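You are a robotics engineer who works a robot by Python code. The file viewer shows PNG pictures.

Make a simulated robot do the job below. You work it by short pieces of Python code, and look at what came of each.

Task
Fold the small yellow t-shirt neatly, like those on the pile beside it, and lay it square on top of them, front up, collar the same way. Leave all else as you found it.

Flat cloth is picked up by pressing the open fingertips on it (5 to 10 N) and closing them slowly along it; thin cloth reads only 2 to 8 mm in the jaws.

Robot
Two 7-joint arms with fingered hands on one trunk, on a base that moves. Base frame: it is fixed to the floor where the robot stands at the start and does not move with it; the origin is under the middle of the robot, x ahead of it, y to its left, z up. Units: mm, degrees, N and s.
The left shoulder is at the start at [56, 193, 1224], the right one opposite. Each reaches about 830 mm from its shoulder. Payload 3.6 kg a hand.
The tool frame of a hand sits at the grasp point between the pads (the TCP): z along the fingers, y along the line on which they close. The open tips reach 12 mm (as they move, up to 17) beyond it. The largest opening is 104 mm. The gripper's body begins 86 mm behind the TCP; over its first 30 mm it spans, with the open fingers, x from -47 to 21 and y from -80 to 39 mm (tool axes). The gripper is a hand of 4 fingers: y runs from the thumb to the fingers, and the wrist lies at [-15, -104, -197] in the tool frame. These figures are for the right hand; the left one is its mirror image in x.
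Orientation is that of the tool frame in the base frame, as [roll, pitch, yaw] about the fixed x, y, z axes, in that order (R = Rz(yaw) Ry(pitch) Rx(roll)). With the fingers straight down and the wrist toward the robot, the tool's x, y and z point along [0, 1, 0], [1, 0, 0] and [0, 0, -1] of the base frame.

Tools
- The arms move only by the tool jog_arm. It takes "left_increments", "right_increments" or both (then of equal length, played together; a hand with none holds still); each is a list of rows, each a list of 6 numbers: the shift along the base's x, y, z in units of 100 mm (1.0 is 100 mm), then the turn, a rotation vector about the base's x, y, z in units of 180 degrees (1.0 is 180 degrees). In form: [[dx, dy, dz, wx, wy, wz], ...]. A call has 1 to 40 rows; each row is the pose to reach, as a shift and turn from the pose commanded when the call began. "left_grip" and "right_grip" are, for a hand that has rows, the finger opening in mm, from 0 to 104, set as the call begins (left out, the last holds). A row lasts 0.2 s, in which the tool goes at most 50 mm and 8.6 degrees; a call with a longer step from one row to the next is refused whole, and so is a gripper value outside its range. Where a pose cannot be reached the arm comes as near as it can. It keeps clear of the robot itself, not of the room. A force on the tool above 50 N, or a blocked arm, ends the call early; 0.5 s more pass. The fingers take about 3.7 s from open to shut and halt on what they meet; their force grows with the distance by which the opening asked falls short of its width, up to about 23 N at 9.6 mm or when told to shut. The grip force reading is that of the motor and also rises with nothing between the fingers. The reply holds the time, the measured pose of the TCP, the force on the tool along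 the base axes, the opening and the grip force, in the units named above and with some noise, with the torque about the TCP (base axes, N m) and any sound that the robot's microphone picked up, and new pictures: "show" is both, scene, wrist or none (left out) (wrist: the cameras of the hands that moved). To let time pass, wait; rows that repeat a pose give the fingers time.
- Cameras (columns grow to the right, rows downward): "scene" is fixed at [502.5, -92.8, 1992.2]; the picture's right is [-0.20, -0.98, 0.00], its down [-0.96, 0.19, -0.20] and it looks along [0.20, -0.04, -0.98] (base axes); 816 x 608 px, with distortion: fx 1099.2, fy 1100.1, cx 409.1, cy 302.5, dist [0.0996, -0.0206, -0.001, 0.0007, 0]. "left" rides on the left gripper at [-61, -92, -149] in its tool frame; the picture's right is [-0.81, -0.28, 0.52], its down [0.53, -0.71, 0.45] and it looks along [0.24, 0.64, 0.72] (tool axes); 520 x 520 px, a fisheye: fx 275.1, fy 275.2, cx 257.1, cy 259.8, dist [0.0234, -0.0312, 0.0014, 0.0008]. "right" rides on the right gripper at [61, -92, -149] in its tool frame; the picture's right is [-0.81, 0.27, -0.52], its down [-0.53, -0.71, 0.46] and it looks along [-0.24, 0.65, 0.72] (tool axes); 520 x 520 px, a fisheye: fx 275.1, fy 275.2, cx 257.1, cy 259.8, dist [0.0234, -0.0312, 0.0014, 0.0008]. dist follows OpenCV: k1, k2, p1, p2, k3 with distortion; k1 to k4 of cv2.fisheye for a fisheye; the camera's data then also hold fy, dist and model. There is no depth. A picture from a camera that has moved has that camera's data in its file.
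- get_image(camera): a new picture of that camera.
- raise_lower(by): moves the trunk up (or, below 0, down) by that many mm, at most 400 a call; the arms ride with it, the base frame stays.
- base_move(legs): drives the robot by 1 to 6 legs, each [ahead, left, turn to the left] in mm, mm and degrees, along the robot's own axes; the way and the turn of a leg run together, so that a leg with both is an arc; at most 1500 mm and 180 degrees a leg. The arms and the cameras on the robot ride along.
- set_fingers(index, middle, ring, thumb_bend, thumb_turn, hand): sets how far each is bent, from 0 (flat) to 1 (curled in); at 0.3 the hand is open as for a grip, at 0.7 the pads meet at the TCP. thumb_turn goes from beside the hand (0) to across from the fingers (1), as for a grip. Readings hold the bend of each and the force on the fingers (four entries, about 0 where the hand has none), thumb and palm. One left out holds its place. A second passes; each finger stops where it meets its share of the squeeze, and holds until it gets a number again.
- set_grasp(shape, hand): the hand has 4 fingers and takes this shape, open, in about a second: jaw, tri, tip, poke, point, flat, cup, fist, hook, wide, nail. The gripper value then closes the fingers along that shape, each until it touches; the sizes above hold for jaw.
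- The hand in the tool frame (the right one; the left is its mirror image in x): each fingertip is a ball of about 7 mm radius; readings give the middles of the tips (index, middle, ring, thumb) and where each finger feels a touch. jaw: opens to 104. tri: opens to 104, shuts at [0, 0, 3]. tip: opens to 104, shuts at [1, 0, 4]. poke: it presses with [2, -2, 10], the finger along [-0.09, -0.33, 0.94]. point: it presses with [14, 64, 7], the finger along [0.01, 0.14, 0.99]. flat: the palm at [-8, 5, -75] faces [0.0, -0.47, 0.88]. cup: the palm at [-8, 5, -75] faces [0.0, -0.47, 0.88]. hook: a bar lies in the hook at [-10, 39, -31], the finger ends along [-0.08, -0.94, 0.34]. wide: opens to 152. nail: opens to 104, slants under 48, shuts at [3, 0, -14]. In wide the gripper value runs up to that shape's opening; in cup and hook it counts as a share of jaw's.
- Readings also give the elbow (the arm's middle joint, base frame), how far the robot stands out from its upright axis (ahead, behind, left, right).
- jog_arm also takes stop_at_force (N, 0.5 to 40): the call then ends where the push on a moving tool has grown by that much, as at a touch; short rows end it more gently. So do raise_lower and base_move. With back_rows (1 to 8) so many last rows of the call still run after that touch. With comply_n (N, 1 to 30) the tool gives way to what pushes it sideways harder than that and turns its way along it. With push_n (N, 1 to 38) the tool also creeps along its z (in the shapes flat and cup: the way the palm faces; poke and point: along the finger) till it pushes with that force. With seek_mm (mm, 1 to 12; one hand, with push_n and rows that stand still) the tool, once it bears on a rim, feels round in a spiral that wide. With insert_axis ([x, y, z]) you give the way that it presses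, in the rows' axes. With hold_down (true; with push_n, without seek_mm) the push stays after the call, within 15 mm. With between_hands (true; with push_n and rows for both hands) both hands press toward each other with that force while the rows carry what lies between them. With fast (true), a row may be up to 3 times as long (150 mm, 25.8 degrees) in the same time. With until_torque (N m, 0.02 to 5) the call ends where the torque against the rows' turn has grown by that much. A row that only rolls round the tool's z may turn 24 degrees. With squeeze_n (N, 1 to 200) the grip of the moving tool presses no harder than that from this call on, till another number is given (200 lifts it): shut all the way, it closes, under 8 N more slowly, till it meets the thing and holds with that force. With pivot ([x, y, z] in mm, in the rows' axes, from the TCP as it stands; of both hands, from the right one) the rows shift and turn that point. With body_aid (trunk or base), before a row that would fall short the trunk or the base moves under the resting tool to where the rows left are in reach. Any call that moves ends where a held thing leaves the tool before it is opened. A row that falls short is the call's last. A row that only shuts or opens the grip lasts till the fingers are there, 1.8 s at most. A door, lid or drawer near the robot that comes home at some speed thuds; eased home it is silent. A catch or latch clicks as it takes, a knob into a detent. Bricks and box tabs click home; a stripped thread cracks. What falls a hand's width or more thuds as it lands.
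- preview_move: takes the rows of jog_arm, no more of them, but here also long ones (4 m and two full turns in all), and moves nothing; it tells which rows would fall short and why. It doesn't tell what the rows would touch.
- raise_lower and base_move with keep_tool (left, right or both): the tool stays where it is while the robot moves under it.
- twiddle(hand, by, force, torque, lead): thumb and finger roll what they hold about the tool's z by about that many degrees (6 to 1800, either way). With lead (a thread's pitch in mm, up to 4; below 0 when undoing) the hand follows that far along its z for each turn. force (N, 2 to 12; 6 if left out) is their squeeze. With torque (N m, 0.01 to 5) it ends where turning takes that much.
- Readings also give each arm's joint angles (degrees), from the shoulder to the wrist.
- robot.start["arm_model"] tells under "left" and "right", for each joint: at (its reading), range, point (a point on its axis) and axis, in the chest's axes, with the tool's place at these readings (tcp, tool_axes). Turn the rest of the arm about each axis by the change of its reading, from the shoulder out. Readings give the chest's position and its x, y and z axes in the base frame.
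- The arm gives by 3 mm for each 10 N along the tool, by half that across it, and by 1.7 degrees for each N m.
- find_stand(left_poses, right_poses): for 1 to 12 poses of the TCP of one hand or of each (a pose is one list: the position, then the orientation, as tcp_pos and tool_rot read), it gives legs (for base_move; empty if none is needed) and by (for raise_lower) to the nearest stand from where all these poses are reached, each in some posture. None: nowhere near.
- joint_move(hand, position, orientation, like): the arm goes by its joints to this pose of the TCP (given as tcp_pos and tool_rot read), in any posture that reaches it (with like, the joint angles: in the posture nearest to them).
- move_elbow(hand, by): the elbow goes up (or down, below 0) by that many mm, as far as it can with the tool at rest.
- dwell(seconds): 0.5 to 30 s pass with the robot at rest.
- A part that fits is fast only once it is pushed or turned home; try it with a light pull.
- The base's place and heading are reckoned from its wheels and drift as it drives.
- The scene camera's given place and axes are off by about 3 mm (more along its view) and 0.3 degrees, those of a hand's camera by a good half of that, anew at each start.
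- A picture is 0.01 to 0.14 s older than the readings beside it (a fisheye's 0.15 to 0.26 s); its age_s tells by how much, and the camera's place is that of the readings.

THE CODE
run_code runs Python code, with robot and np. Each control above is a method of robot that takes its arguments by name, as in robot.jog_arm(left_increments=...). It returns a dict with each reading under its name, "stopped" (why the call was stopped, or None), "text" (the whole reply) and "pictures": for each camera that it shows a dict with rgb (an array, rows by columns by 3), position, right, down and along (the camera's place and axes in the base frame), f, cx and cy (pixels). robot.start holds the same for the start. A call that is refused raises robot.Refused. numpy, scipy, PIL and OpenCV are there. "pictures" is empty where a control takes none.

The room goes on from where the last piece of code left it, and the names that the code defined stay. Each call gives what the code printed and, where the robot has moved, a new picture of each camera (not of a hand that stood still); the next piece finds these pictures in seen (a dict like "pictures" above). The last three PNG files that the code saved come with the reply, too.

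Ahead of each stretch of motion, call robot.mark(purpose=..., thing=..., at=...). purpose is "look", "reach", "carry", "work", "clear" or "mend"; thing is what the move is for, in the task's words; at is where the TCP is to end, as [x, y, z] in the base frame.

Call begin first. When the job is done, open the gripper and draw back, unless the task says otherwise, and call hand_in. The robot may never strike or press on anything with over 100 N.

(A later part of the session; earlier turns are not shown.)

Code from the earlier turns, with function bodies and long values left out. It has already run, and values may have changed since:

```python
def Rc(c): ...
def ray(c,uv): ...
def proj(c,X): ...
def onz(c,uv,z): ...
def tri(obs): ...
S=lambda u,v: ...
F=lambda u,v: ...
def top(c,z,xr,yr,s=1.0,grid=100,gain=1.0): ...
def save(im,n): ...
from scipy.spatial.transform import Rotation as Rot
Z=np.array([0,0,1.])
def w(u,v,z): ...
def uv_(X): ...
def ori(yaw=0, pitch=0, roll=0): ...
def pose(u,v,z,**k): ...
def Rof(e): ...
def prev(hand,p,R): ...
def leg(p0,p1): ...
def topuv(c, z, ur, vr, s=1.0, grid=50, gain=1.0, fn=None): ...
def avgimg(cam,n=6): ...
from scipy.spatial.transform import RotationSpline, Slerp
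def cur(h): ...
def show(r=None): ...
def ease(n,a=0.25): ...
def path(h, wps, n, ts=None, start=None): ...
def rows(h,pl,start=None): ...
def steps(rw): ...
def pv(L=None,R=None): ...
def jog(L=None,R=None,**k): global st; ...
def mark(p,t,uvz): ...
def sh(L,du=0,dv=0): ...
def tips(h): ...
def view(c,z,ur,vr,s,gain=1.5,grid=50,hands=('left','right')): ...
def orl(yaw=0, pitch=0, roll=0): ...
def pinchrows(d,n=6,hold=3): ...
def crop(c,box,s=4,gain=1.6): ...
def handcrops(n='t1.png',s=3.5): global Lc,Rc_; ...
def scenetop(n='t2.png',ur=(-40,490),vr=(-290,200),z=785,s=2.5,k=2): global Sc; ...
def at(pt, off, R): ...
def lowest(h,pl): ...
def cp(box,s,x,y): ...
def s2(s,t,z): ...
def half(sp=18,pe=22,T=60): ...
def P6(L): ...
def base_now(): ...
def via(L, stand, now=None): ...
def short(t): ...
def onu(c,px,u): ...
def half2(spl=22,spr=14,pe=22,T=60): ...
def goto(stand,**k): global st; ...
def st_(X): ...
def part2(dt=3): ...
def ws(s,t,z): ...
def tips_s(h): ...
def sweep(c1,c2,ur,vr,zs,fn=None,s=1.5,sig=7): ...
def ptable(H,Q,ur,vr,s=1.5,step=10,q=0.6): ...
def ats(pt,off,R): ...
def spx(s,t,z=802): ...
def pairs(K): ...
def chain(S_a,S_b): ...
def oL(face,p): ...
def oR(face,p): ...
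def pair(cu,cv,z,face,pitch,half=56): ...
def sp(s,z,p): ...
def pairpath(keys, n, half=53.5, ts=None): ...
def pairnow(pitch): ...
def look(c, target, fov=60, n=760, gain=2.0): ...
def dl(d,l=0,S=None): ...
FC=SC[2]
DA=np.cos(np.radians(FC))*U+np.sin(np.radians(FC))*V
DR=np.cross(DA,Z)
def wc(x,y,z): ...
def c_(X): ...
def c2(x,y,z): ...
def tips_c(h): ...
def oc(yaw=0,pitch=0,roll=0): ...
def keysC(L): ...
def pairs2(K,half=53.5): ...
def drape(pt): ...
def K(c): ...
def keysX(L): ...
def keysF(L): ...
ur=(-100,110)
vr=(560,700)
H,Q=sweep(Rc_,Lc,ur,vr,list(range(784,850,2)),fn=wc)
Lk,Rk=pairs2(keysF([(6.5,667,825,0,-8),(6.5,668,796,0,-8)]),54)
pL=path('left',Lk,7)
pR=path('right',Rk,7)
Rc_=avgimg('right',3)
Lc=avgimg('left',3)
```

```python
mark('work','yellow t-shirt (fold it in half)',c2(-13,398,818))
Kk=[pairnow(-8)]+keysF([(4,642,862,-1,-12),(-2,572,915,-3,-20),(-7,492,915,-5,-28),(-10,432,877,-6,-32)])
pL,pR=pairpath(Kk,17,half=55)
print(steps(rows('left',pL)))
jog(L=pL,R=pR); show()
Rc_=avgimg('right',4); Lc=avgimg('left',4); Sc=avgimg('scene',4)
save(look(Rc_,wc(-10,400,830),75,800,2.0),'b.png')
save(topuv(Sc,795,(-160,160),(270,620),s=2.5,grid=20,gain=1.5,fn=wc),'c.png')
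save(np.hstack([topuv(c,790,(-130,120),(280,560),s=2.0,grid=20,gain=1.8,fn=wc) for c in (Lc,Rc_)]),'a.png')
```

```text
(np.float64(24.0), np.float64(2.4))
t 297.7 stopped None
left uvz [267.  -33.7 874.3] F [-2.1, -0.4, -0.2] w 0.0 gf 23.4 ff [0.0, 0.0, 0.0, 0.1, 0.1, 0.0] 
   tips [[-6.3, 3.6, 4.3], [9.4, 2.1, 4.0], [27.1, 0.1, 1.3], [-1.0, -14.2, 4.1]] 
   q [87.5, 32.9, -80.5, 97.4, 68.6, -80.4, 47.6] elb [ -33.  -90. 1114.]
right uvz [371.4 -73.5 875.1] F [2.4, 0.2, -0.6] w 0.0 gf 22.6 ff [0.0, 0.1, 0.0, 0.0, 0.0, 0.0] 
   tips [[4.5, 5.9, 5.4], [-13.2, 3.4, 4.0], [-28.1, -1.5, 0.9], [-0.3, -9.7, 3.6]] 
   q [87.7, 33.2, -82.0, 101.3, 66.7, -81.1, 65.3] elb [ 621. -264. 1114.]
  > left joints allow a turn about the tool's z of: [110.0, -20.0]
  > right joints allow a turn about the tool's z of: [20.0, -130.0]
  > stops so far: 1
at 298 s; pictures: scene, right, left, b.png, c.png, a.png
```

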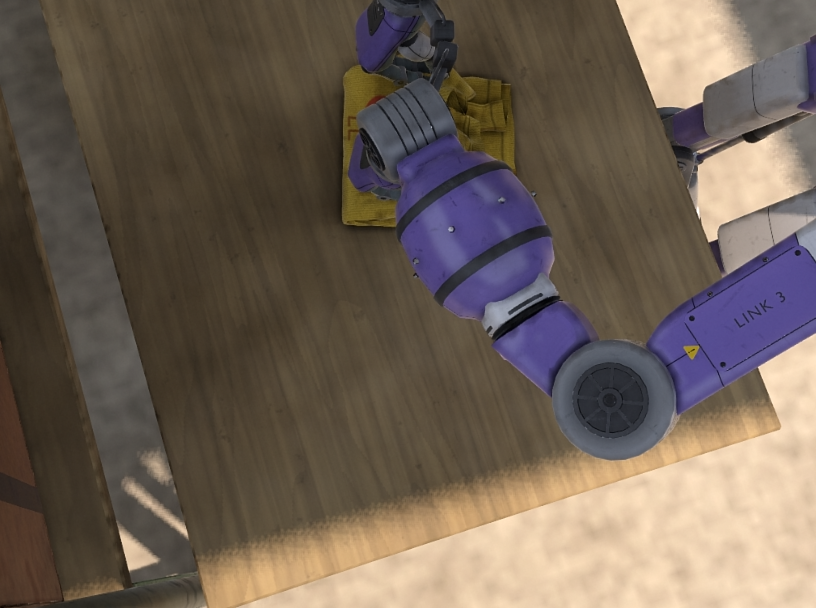

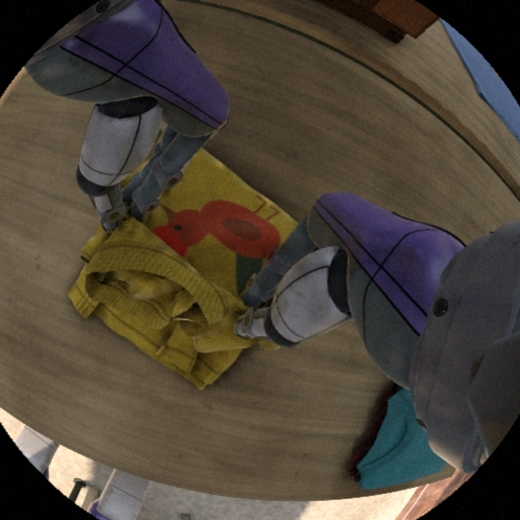

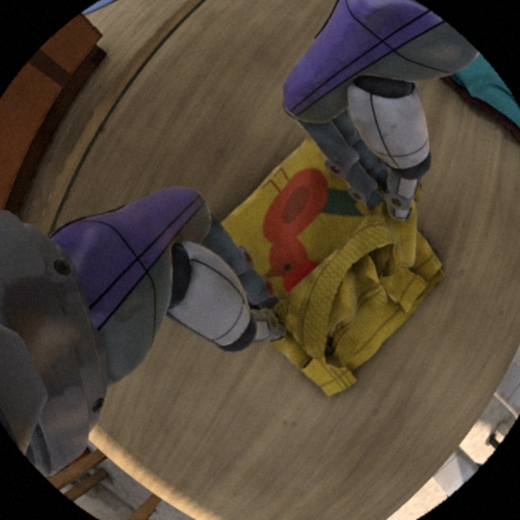

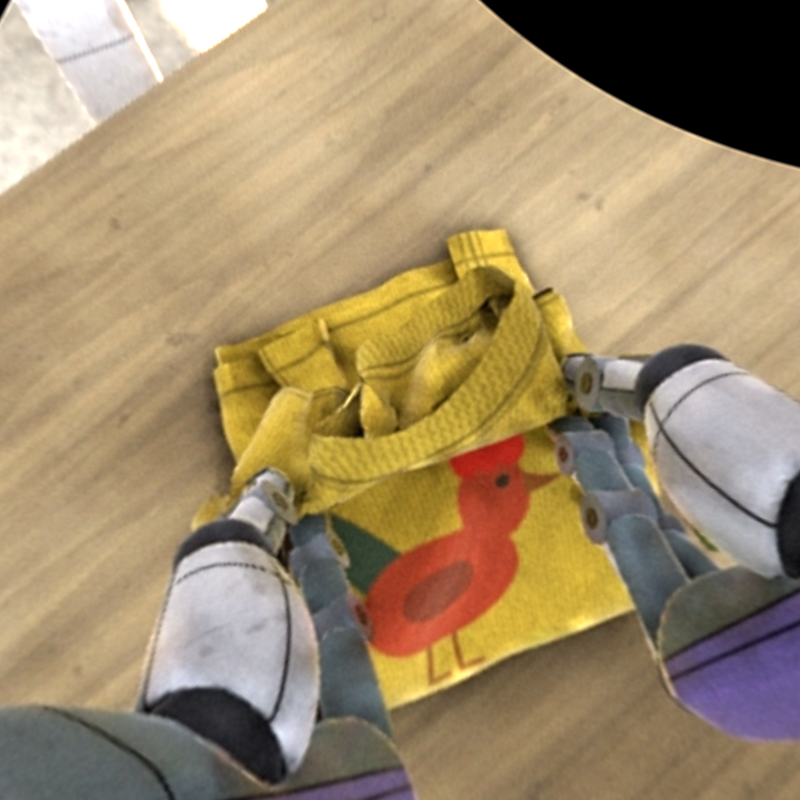

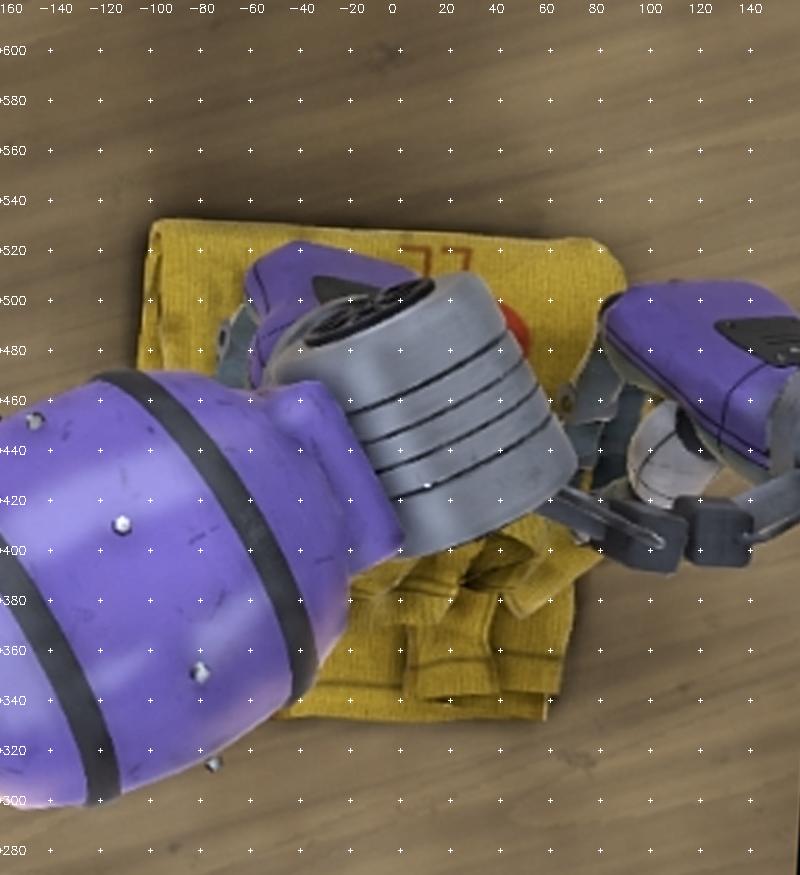

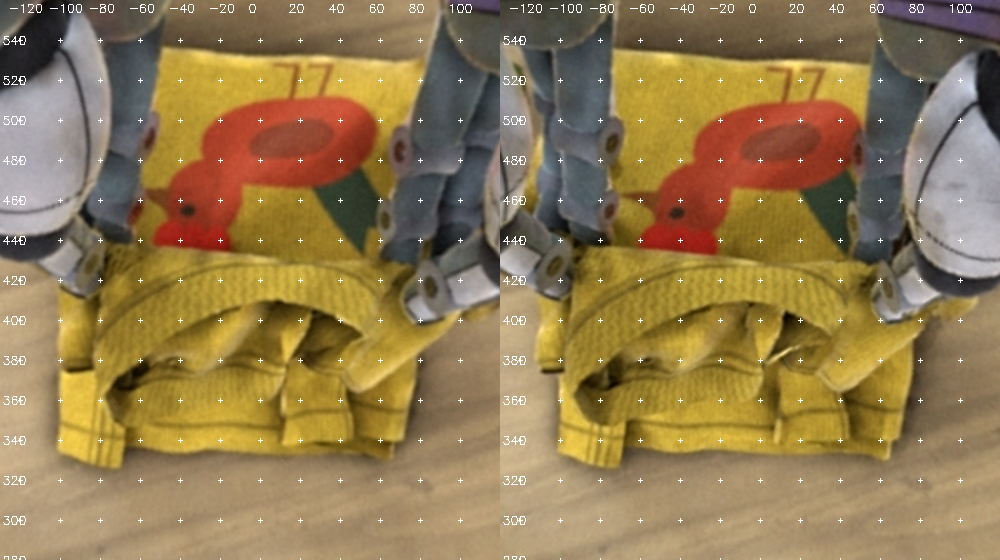

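```python
def camgap(L,R):
    a=w(*L[0])+L[1].apply([-61,-92,-149]); b=w(*R[0])+R[1].apply([61,-92,-149]); return round(float(np.linalg.norm(a-b)),1)
print(np.linalg.norm(Lc['position']-Rc_['position']))
for ro in (6,8,10,12):
    RO=ro
    print(ro,[(p,camgap(*pair(0,0,800,FC,p,half=55))) for p in (0,-10,-18,-25,-32,-40)])
RO=6
ur=(-100,90); vr=(330,440)
H,Q=sweep(Rc_,Lc,ur,vr,list(range(784,890,2)),fn=wc)
ptable(H,Q,ur,vr)
save(look(Lc,wc(-10,400,850),55,800,2.0),'a.png')
```

```text
26.55277763248129
6 [(0, 60.1), (-10, 48.3), (-18, 38.3), (-25, 29.3), (-32, 20.2), (-40, 10.0)]
8 [(0, 70.7), (-10, 58.8), (-18, 48.7), (-25, 39.7), (-32, 30.5), (-40, 20.1)]
10 [(0, 81.4), (-10, 69.4), (-18, 59.3), (-25, 50.1), (-32, 40.9), (-40, 30.4)]
12 [(0, 92.1), (-10, 80.1), (-18, 69.9), (-25, 60.7), (-32, 51.4), (-40, 40.9)]
      -90  -80  -70  -60  -50  -40  -30  -20  -10    0   10   20   30   40   50   60   70   80
 430    .    .    .    .    .  860  882  882  874  872  870    .  850    .    .    .    .    .
 420    .    .    .  884  888  888  888  888  872  876  888  888  888    .    .    .    .    .
 410    .  870  878  882  886  888  888  888  878  880  882  888    .  888    .    .    .    .
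 400    .  870  878  884  884  880  880  874  872  874  876    .    .    .    .    .    .    .
 390    .  870  878  888    .  872  872  866  864    .    .    .  868  862    .    .    .    .
 380    .    .    .    .  866  864  866  888    .    .    .    .    .    .    .    .  810  810
 370    .    .    .    .    .    .  856  860  862    .    .    .    .    .    .  816  810  808
 360    .    .    .    .    .  820  826  830  830  884  796  794  810  808  810  810  808  806
 350  796    .    .    .    .  798  796  794  796  830    .  784  784  808  802  810  808  808
 340  796  798  798  800  800  804  810  784  784  824  832  838  796  804  804  808  806  802
at 298 s; pictures: a.png
```

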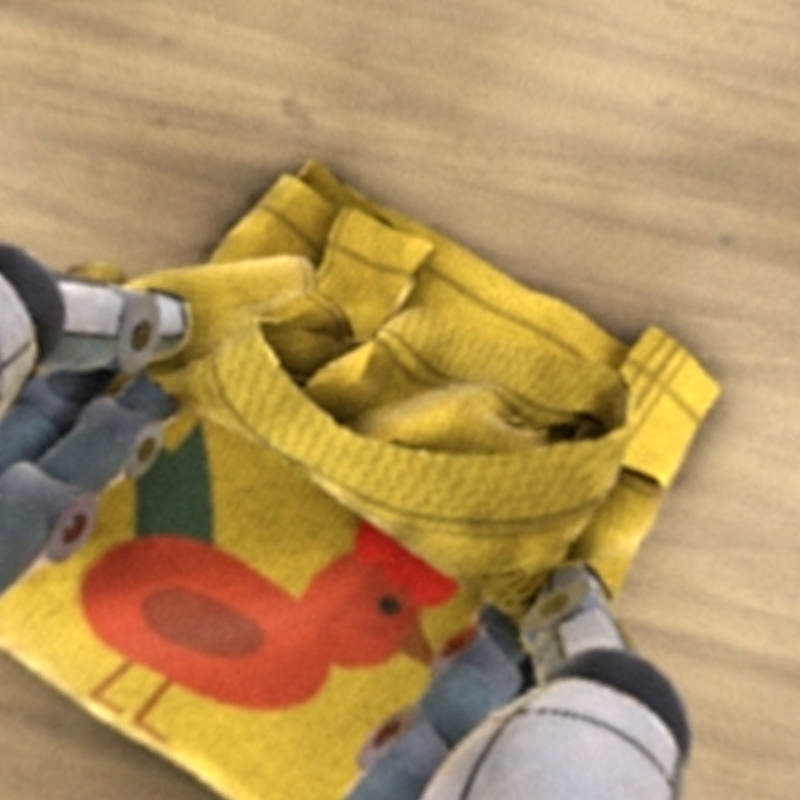

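```python
def pairR(x,y,z,f,p,ro,half=55):
    global RO
    old=RO; RO=ro; out=pair(*c2(x,y,z),FC+f,p,half=half); RO=old; return out
A1=pairR(-11,418,856,-6,-26,10); A2=pairR(-12,404,826,-6,-16,9); A3=pairR(-12,402,814,-6,-10,8)
print([camgap(*a) for a in (A1,A2,A3)])
pL=path('left',[A1[0],A2[0],A3[0]],8); pR=path('right',[A1[1],A2[1],A3[1]],8)
jog(L=pL,R=pR); show()
Rc_=avgimg('right',3); Lc=avgimg('left',3)
save(np.hstack([topuv(c,805,(-130,120),(280,560),s=2.0,grid=20,gain=1.8,fn=wc) for c in (Lc,Rc_)]),'a.png')
print(tips_c('left').round(),tips_c('right').round())
```

```text
[48.8, 56.6, 58.8]
t 299.8 stopped None
left uvz [258.7 -63.3 814.1] F [0.6, -0.6, -0.3] w 0.0 gf 23.0 ff [0.0, 0.0, 0.1, 0.0, 0.0, 0.1] 
   tips [[-6.5, 4.3, 3.7], [8.9, 3.2, 4.5], [27.1, 0.1, 1.3], [-0.6, -12.5, 3.7]] 
   q [74.4, 43.6, -84.5, 115.3, 36.4, -62.9, 63.1] elb [ -95. -134. 1076.]
right uvz [ 360.7 -101.   814.8] F [-0.4, -0.4, 1.1] w 0.0 gf 23.0 ff [0.1, 0.0, 0.1, 0.1, 0.0, 0.0] 
   tips [[5.5, 6.7, 5.5], [-13.7, 5.4, 4.7], [-28.1, -1.5, 0.9], [0.5, -9.4, 3.4]] 
   q [76.2, 39.5, -89.7, 118.4, 28.2, -72.1, 84.8] elb [ 639. -314. 1072.]
  > left joints allow a turn about the tool's z of: [200.0, -120.0]
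  > right joints allow a turn about the tool's z of: [100.0, -50.0]
  > stops so far: 1
[[-58. 408. 811.]
 [-73. 412. 808.]
 [-92. 415. 809.]
 [-69. 394. 813.]] [[ 36. 402. 809.]
 [ 55. 402. 808.]
 [ 70. 397. 811.]
 [ 42. 387. 813.]]
at 300 s; pictures: scene, right, left, a.png
```

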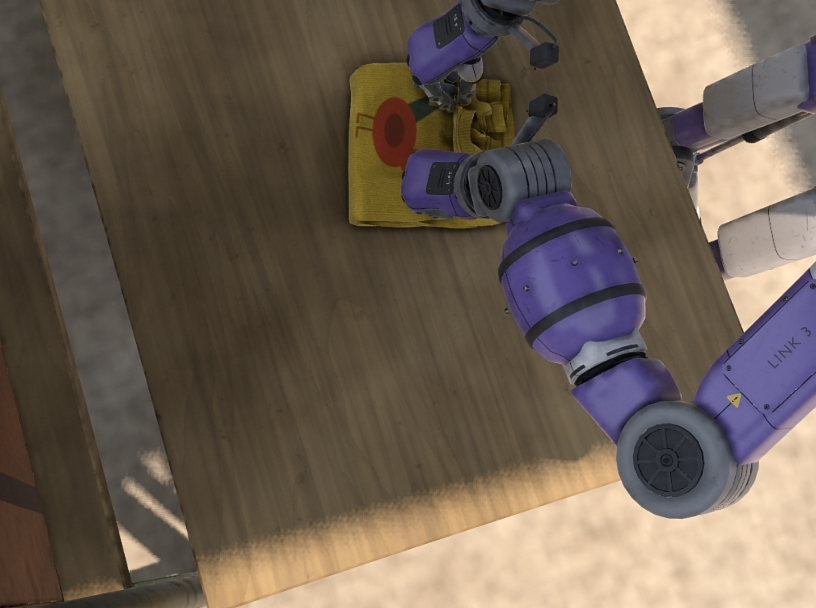

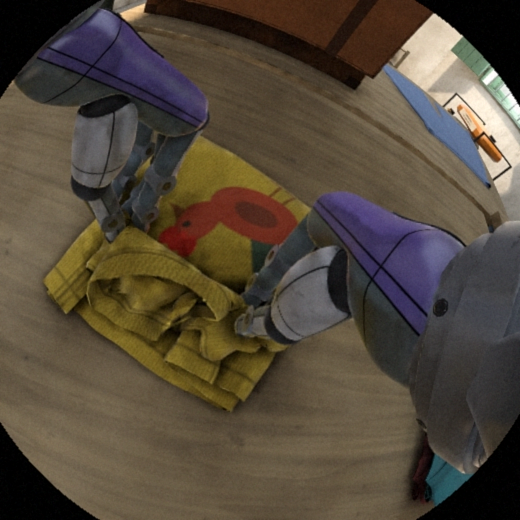

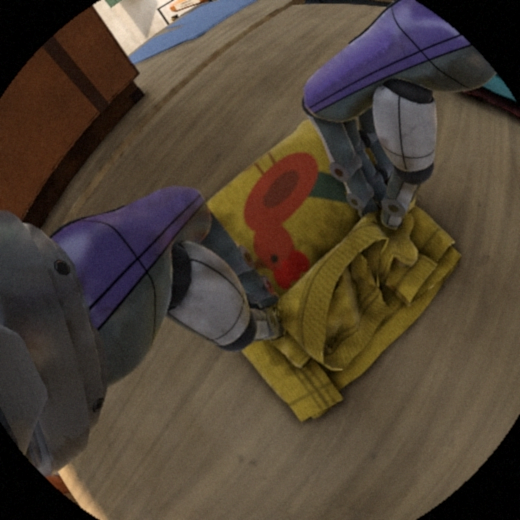

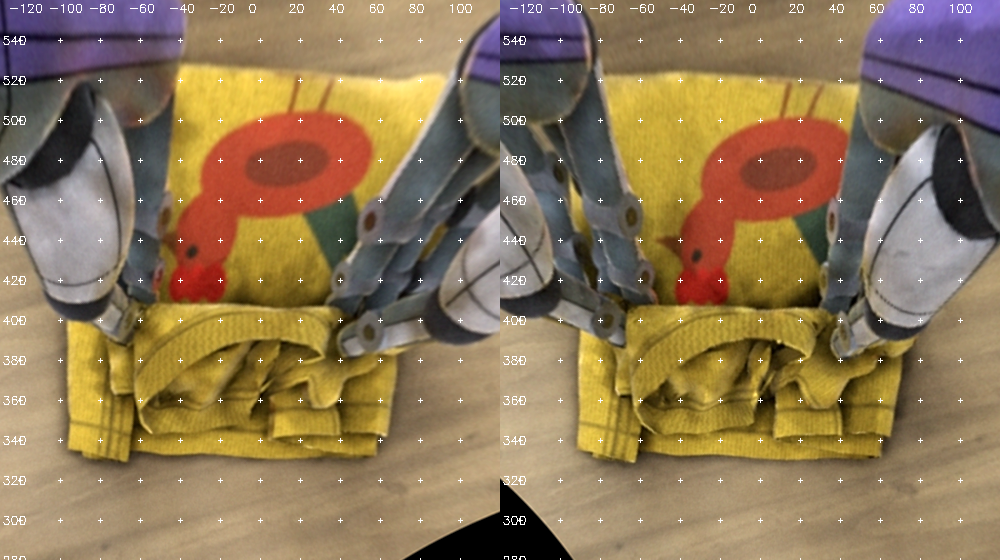

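```python
B1=pairR(-12,402,810,-6,-2,7)
def shift(P,dx,dy,dz=0): return (tuple(uv_(w(*P[0])+dx*DR+dy*DA+dz*Z)),P[1])
BL=shift(B1[0],-8,-24); BR=shift(B1[1],9,-25)
def lin(h,tgt,n,start=None):
    p0,R0=start or cur(h); p1=w(*tgt[0]); sl=Slerp([0,1],Rot.concatenate([R0,tgt[1]]))
    return [(p0+(p1-p0)*(i+1)/n,sl([(i+1)/n])[0]) for i in range(n)]
pL=lin('left',BL,9); pR=lin('right',BR,9)
pL+=path('left',[shift(BL,-2,-8,25),shift(BL,-6,-10,110)],7,start=pL[-1]); pR+=path('right',[shift(BR,2,-8,25),shift(BR,6,-10,110)],7,start=pR[-1])
mark('clear','yellow t-shirt collar end',c2(-12,368,920))
jog(L=pL,R=pR,left_grip=50,right_grip=50); show()
Rc_=avgimg('right',5); Lc=avgimg('left',5); Sc=avgimg('scene',4)
save(np.hstack([topuv(c,805,(-130,120),(280,560),s=2.0,grid=20,gain=1.8,fn=wc) for c in (Lc,Rc_)]),'a.png')
save(look(Rc_,wc(-10,380,805),55,800,2.0),'b.png')
save(look(Lc,wc(-10,380,805),55,800,2.0),'c.png')
```

```text
t 303.4 stopped None
left uvz [235.6 -91.4 920. ] F [0.5, -0.4, -0.7] w 49.1 gf 0.0 ff [0.1, 0.0, 0.0, 0.0, 0.0, 0.0] 
   tips [[-5.2, 32.0, 4.0], [11.4, 31.9, 4.2], [26.4, 32.0, -1.0], [-0.3, -33.2, 3.5]] 
   q [77.6, 53.9, -78.5, 138.7, 34.1, -72.9, 68.9] elb [-140. -144. 1112.]
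right uvz [ 367.1 -139.9  919.2] F [-0.5, -0.3, 0.2] w 47.9 gf 0.0 ff [0.1, 0.0, 0.1, 0.1, 0.0, 0.0] 
   tips [[5.7, 32.0, 3.9], [-11.1, 32.3, 4.8], [-27.5, 33.4, 0.0], [0.3, -33.1, 2.9]] 
   q [81.5, 46.3, -85.8, 141.5, 27.5, -87.4, 89.7] elb [ 666. -326. 1105.]
  > left joints allow a turn about the tool's z of: [240.0, -90.0]
  > right joints allow a turn about the tool's z of: [70.0, -260.0]
  > stops so far: 1
at 303 s; pictures: scene, right, left, a.png, b.png, c.png
```

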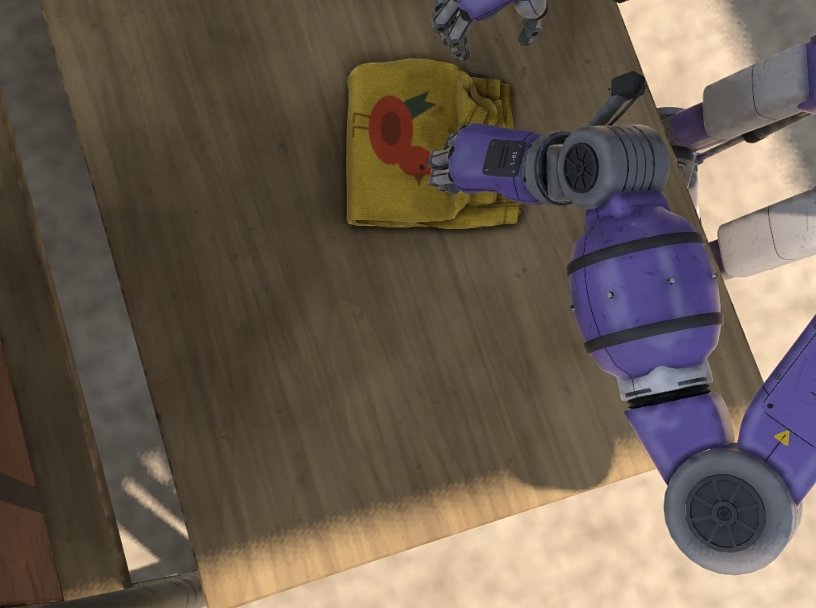

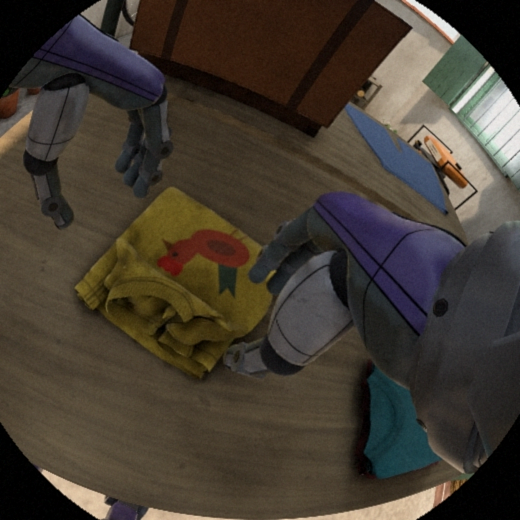

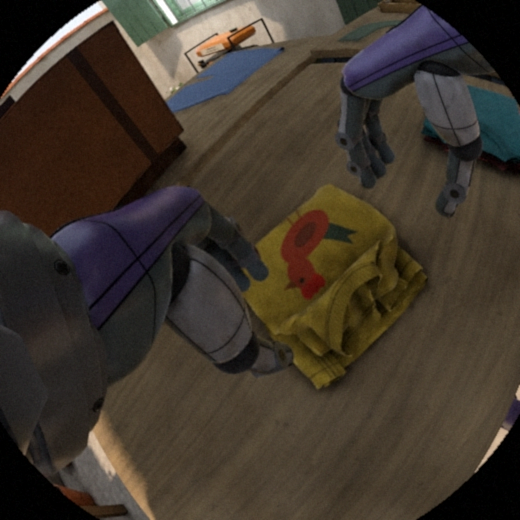

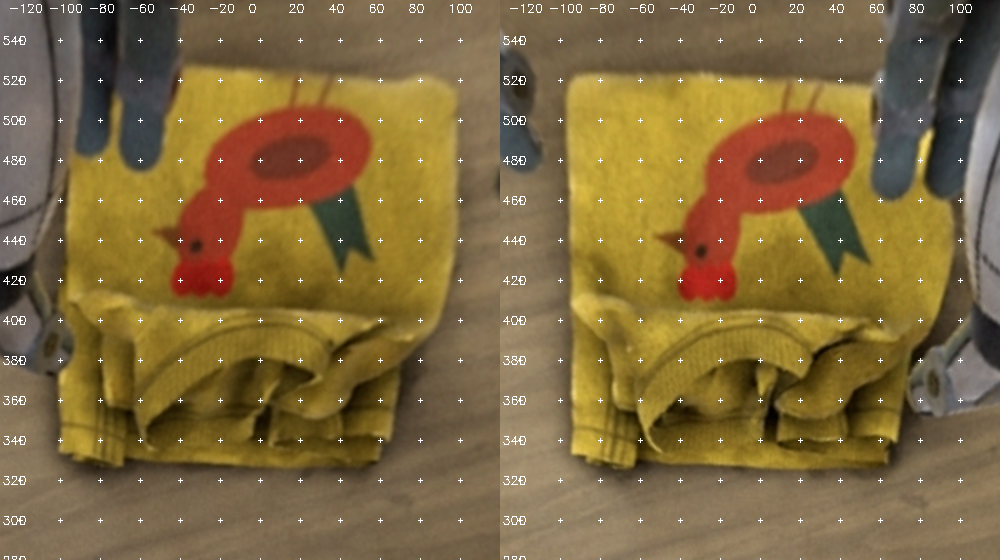

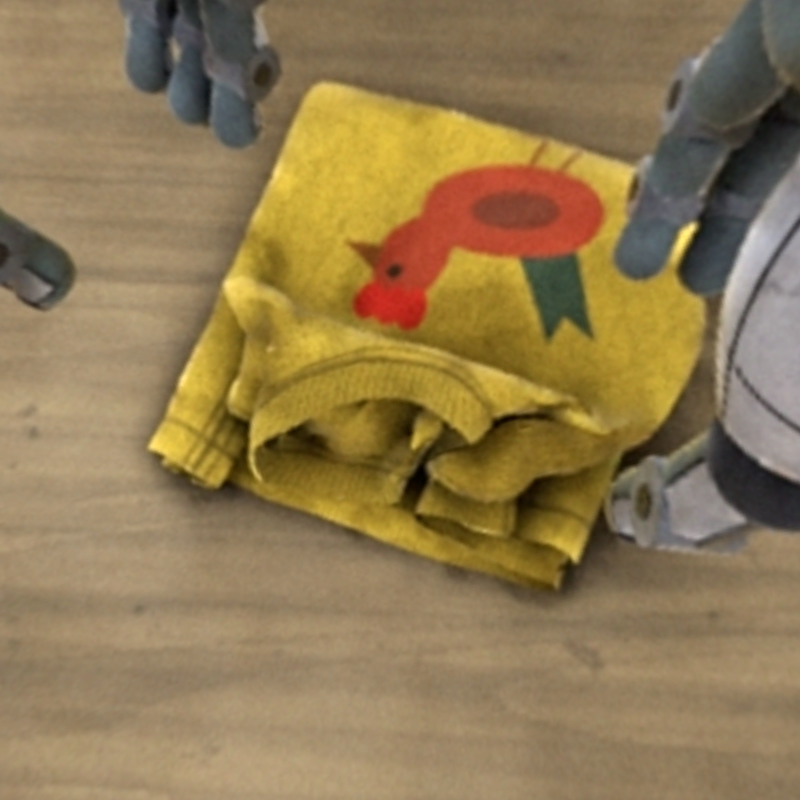

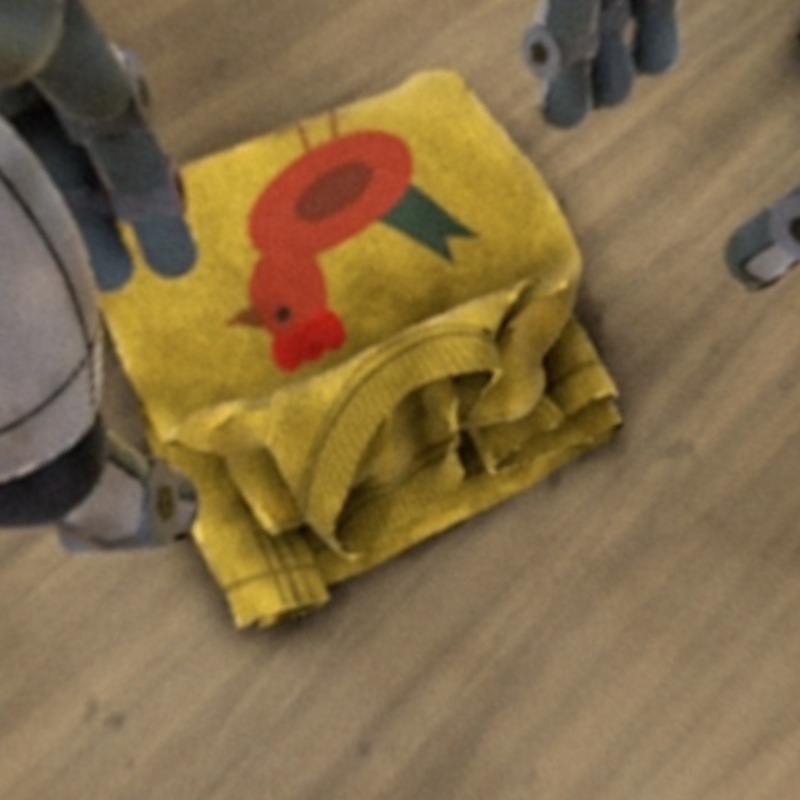

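```python
Rc_=avgimg('right',10); Lc=avgimg('left',10); Sc=avgimg('scene',6)
print(c_(Lc['position']).round(),c_(Rc_['position']).round())
ur=(-110,110); vr=(320,540)
H,Q=sweep(Rc_,Lc,ur,vr,list(range(784,860,2)),fn=wc,sig=6)
ptable(H,Q,ur,vr,q=0.55)
save(look(Rc_,wc(30,375,810),26,800,2.3),'b.png')
save(look(Lc,wc(-55,375,810),26,800,2.3),'c.png')
save(np.vstack([topuv(c,815,(-115,105),(320,430),s=4.0,grid=10,gain=2.1,fn=wc) for c in (Lc,Rc_)]),'a.png')
```

```text
[ -69.  277. 1078.] [  24.  272. 1077.]
     -100  -90  -80  -70  -60  -50  -40  -30  -20  -10    0   10   20   30   40   50   60   70   80   90  100
 530    .    .    .    .    .    .    .    .    .    .  788  838    .    .    .    .    .    .    .    .    .
 520  794    .    .    .    .    .    .    .    .  788  786  784    .    .    .    .    .    .    .    .    .
 510  796    .    .    .    .    .    .    .  792  794  790  788    .    .    .    .    .    .    .    .    .
 500  796    .    .    .    .    .    .  798  798  796  796  792  816  816    .    .    .    .    .    .    .
 490  792    .    .    .  784    .    .  802  800  802  800  798    .    .    .    .    .    .    .    .    .
 480  850  848    .    .    .    .    .  804  804  806  806  784  802    .  830    .    .    .    .    .  804
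 470    .  806    .  858    .    .  794  794  806  812  812  784  808  836  824  822  822  836  836    .    .
 460  802  802  856  858    .    .  794  794    .  816    .  790  816  816  820  822    .  838  838    .    .
 450  800  800    .  856    .    .  796    .    .  808    .    .  822  820  822  820    .  842  842  812  812
 440  800  800  788    .    .    .  800  796  858  806    .    .  824  822  816  816  812  846  844  812  812
 430  798  798    .    .  808  812  794    .    .  804    .    .  822  820  814  814  814    .    .  808  806
 420  786  800    .    .    .    .  798    .  796  784  784  790  788  814  812  814    .    .  812  808  806
 410    .    .    .  822  824    .    .  790  794  794  788    .  808  850    .  802    .    .  812  810    .
 400    .    .  814  834  834    .  810  810  806  802  792  838  832  806  822  824    .    .  812  810    .
 390    .  804  792    .    .    .  816  818  814  810  804  846  828  844  830  828  826    .  804  800    .
 380  784  788  790    .    .  810  812  816  812  808  804  838  858  824  818    .  798    .  806  804    .
 370  786  790  792  838  838  810    .  812  812  794  846  838    .  828  804  800  798  796    .    .    .
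 360  786  790  844  798  800  804  806  796  790    .    .    .    .  794  804  804  798  796    .    .    .
 350  786  792  846  802  798  802  808    .    .  790  790  794  818  806  798  798  798  796  794    .    .
 340  786  790  792  786    .  796  784  786  786  784  790    .  800    .  798  798  800  796  794  784  784
 330  784  784  792  788  786  784  784  784  784  784  784  784  784  784  784  784  792    .  788  784  784
at 303 s; pictures: b.png, c.png, a.png
```

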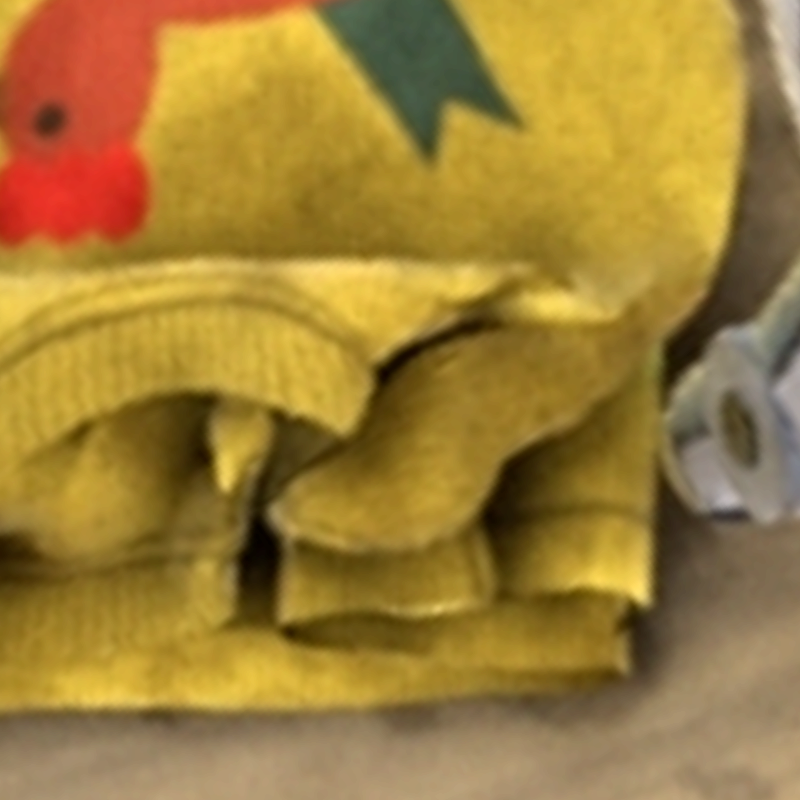

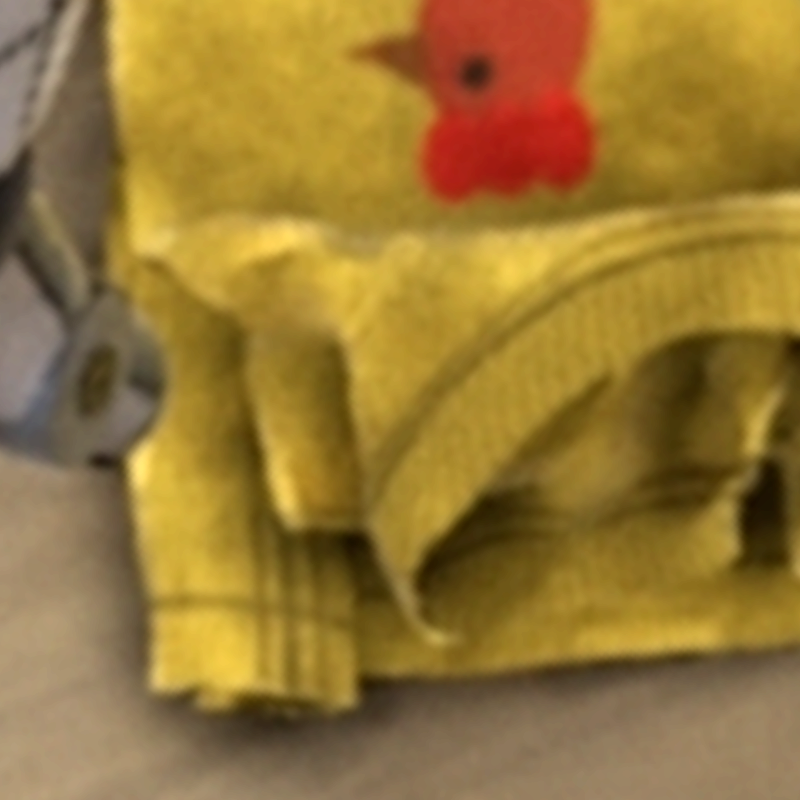

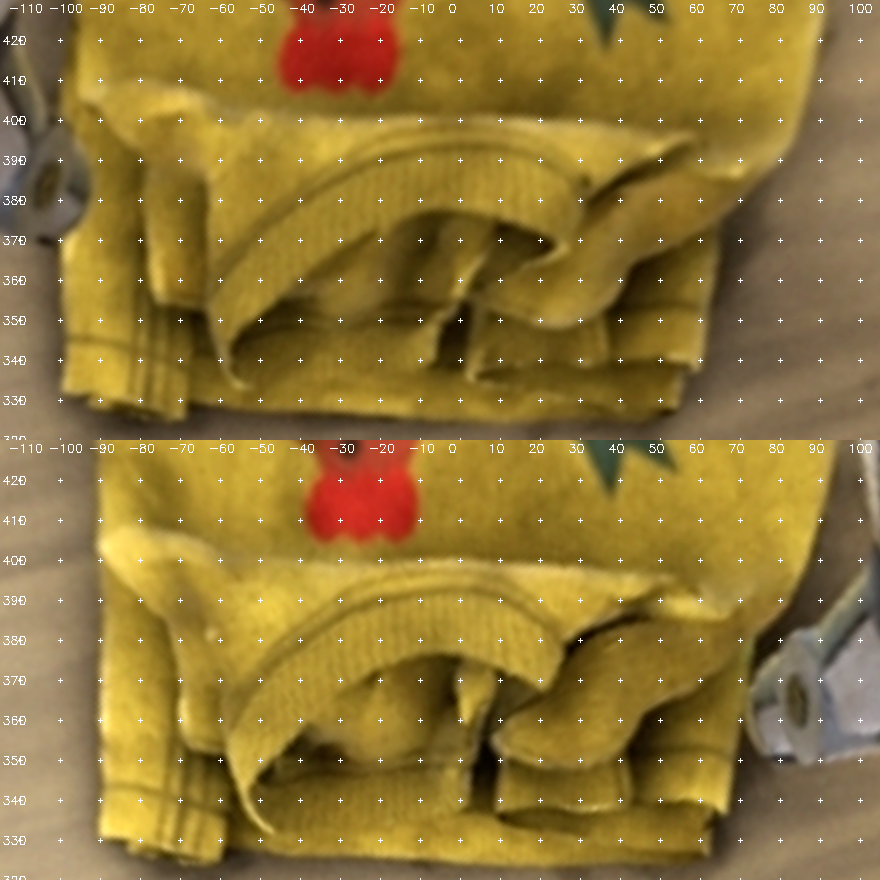

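```python
mark('reach','yellow t-shirt shoulder corners',c2(48,364,812))
st=robot.set_grasp(shape='tip',hand='right'); show(); print(st['right_bend'])
```

```text
t 304.3 stopped None
left uvz [235.7 -91.5 919.7] F [0.2, -0.3, -0.8] w 49.1 gf 0.0 ff [0.0, 0.0, 0.0, 0.0, 0.1, 0.0] 
   tips [[-5.2, 32.0, 4.0], [11.4, 31.9, 4.2], [26.4, 32.0, -1.0], [-0.3, -33.2, 3.5]] 
   q [77.6, 53.8, -78.5, 138.7, 34.1, -72.8, 68.9] elb [-140. -144. 1112.]
right uvz [ 367.1 -139.8  919.2] F [-0.5, -0.2, 0.1] w 97.6 gf 0.1 ff [0.0, 0.0, 0.0, 0.0, 0.0, 0.0] 
   tips [[-0.3, 57.1, 2.9], [-8.5, -3.2, -45.0], [-25.4, -8.2, -51.8], [0.6, -59.0, 2.1]] 
   q [81.5, 46.3, -85.8, 141.4, 27.5, -87.4, 89.7] elb [ 666. -326. 1105.]
  > stops so far: 1
[0.31, 0.91, 0.93, 0.34, 1.0]
at 304 s; pictures: scene, right
```

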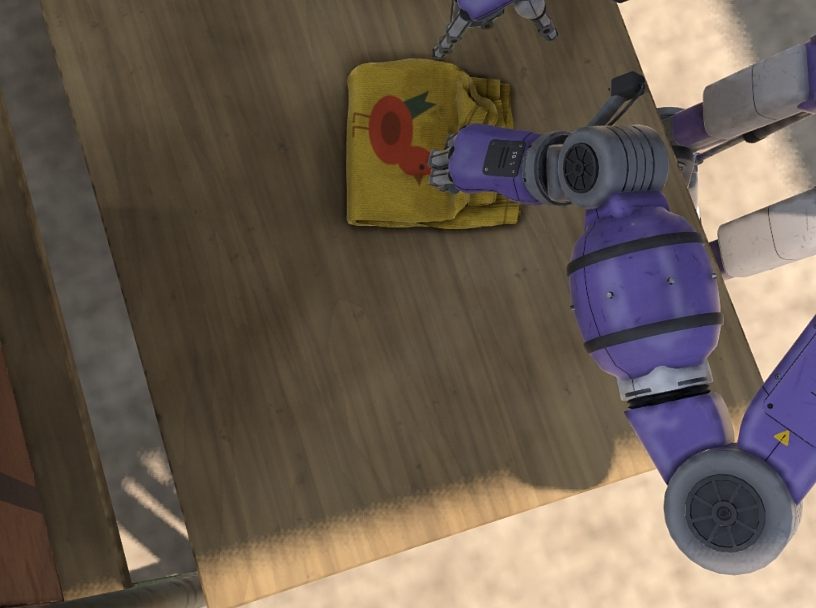

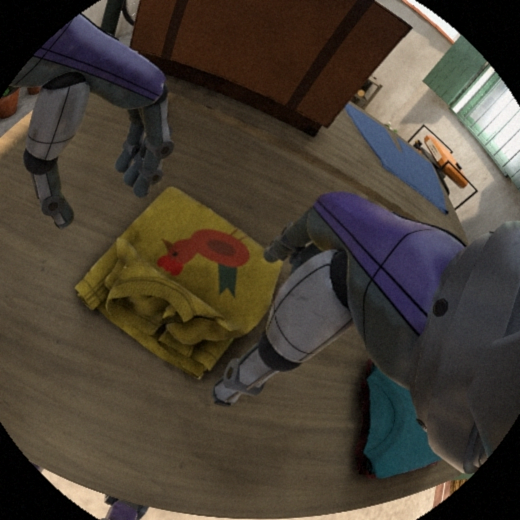

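```python
st=robot.set_grasp(shape='tip',hand='left')
oLt=oc(-72,9,0); oRt=oc(55,4,0)
KL=[(c2(-78,364,880),oc(-55,6,-2)),(c2(-73,364,838),oLt)]
KR=[(c2(54,364,885),oc(38,2,2)),(c2(49,364,845),oRt)]
print(short(pv(KL+[(c2(-72,364,803),oLt),(c2(-92,340,815),oc(-72,5,0))],KR+[(c2(48,364,812),oRt),(c2(72,332,815),oc(85,4,0))])))
pL=path('left',KL,12); pR=path('right',KR,12)
print(steps(rows('left',pL)),steps(rows('right',pR)))
```

```text
every row is in reach
(np.float64(10.8), np.float64(6.2)) (np.float64(9.8), np.float64(5.9))
at 307 s; pictures: scene, left
```

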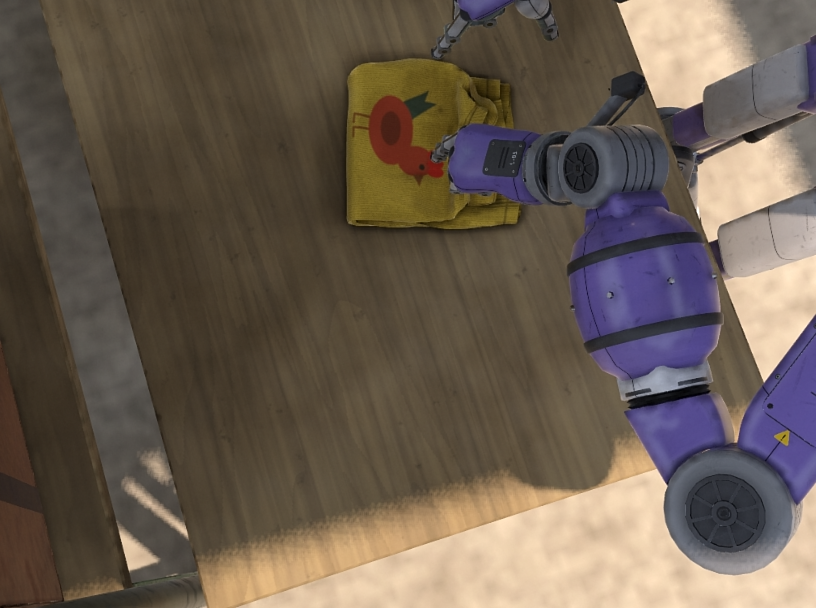

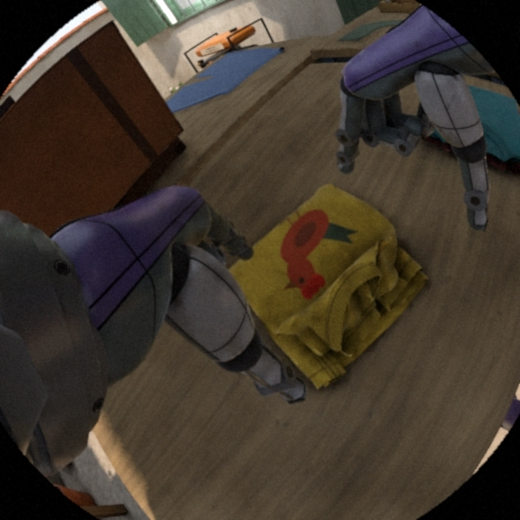

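```python
jog(L=pL,R=pR,left_grip=28,right_grip=30); show()
Rc_=avgimg('right',6); Lc=avgimg('left',6)
save(look(Rc_,wc(40,368,808),36,800,2.2),'b.png')
save(look(Lc,wc(-68,366,798),36,800,2.2),'c.png')
print(tips_c('left').round(),tips_c('right').round(),c_(Lc['position']).round(),c_(Rc_['position']).round())
```

```text
t 312.0 stopped None
left uvz [ 242.  -103.3  838.1] F [0.2, -0.7, -0.5] w 26.0 gf 0.1 ff [0.0, 0.0, 0.0, 0.0, 0.0, 0.1] 
   tips [[-0.2, 21.2, 4.4], [9.2, -4.4, -47.3], [25.5, -7.4, -55.5], [0.1, -21.9, 2.6]] 
   q [86.1, 57.1, -102.0, 119.5, 63.0, -23.2, -5.2] elb [-151. -144. 1135.]
right uvz [ 359.3 -133.7  845.1] F [-0.5, -0.4, 0.4] w 31.5 gf 0.2 ff [0.0, 0.0, 0.0, 0.0, 0.1, 0.0] 
   tips [[-1.2, 22.1, 4.7], [-9.3, -4.2, -47.0], [-25.4, -6.9, -55.2], [0.1, -23.2, 2.9]] 
   q [84.6, 52.8, -100.4, 126.8, 30.3, -40.1, 39.5] elb [ 686. -351. 1123.]
  > left joints allow a turn about the tool's z of: [0.0, -130.0]
  > right joints allow a turn about the tool's z of: [120.0, -30.0]
  > stops so far: 1
[[-51. 371. 837.]
 [-86. 369. 884.]
 [-95. 384. 892.]
 [-92. 358. 832.]] [[ 31. 379. 842.]
 [ 61. 368. 892.]
 [ 72. 379. 900.]
 [ 68. 352. 841.]] [-162.  271.  972.] [ 98. 256. 987.]
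at 312 s; pictures: scene, right, left, b.png, c.png
```

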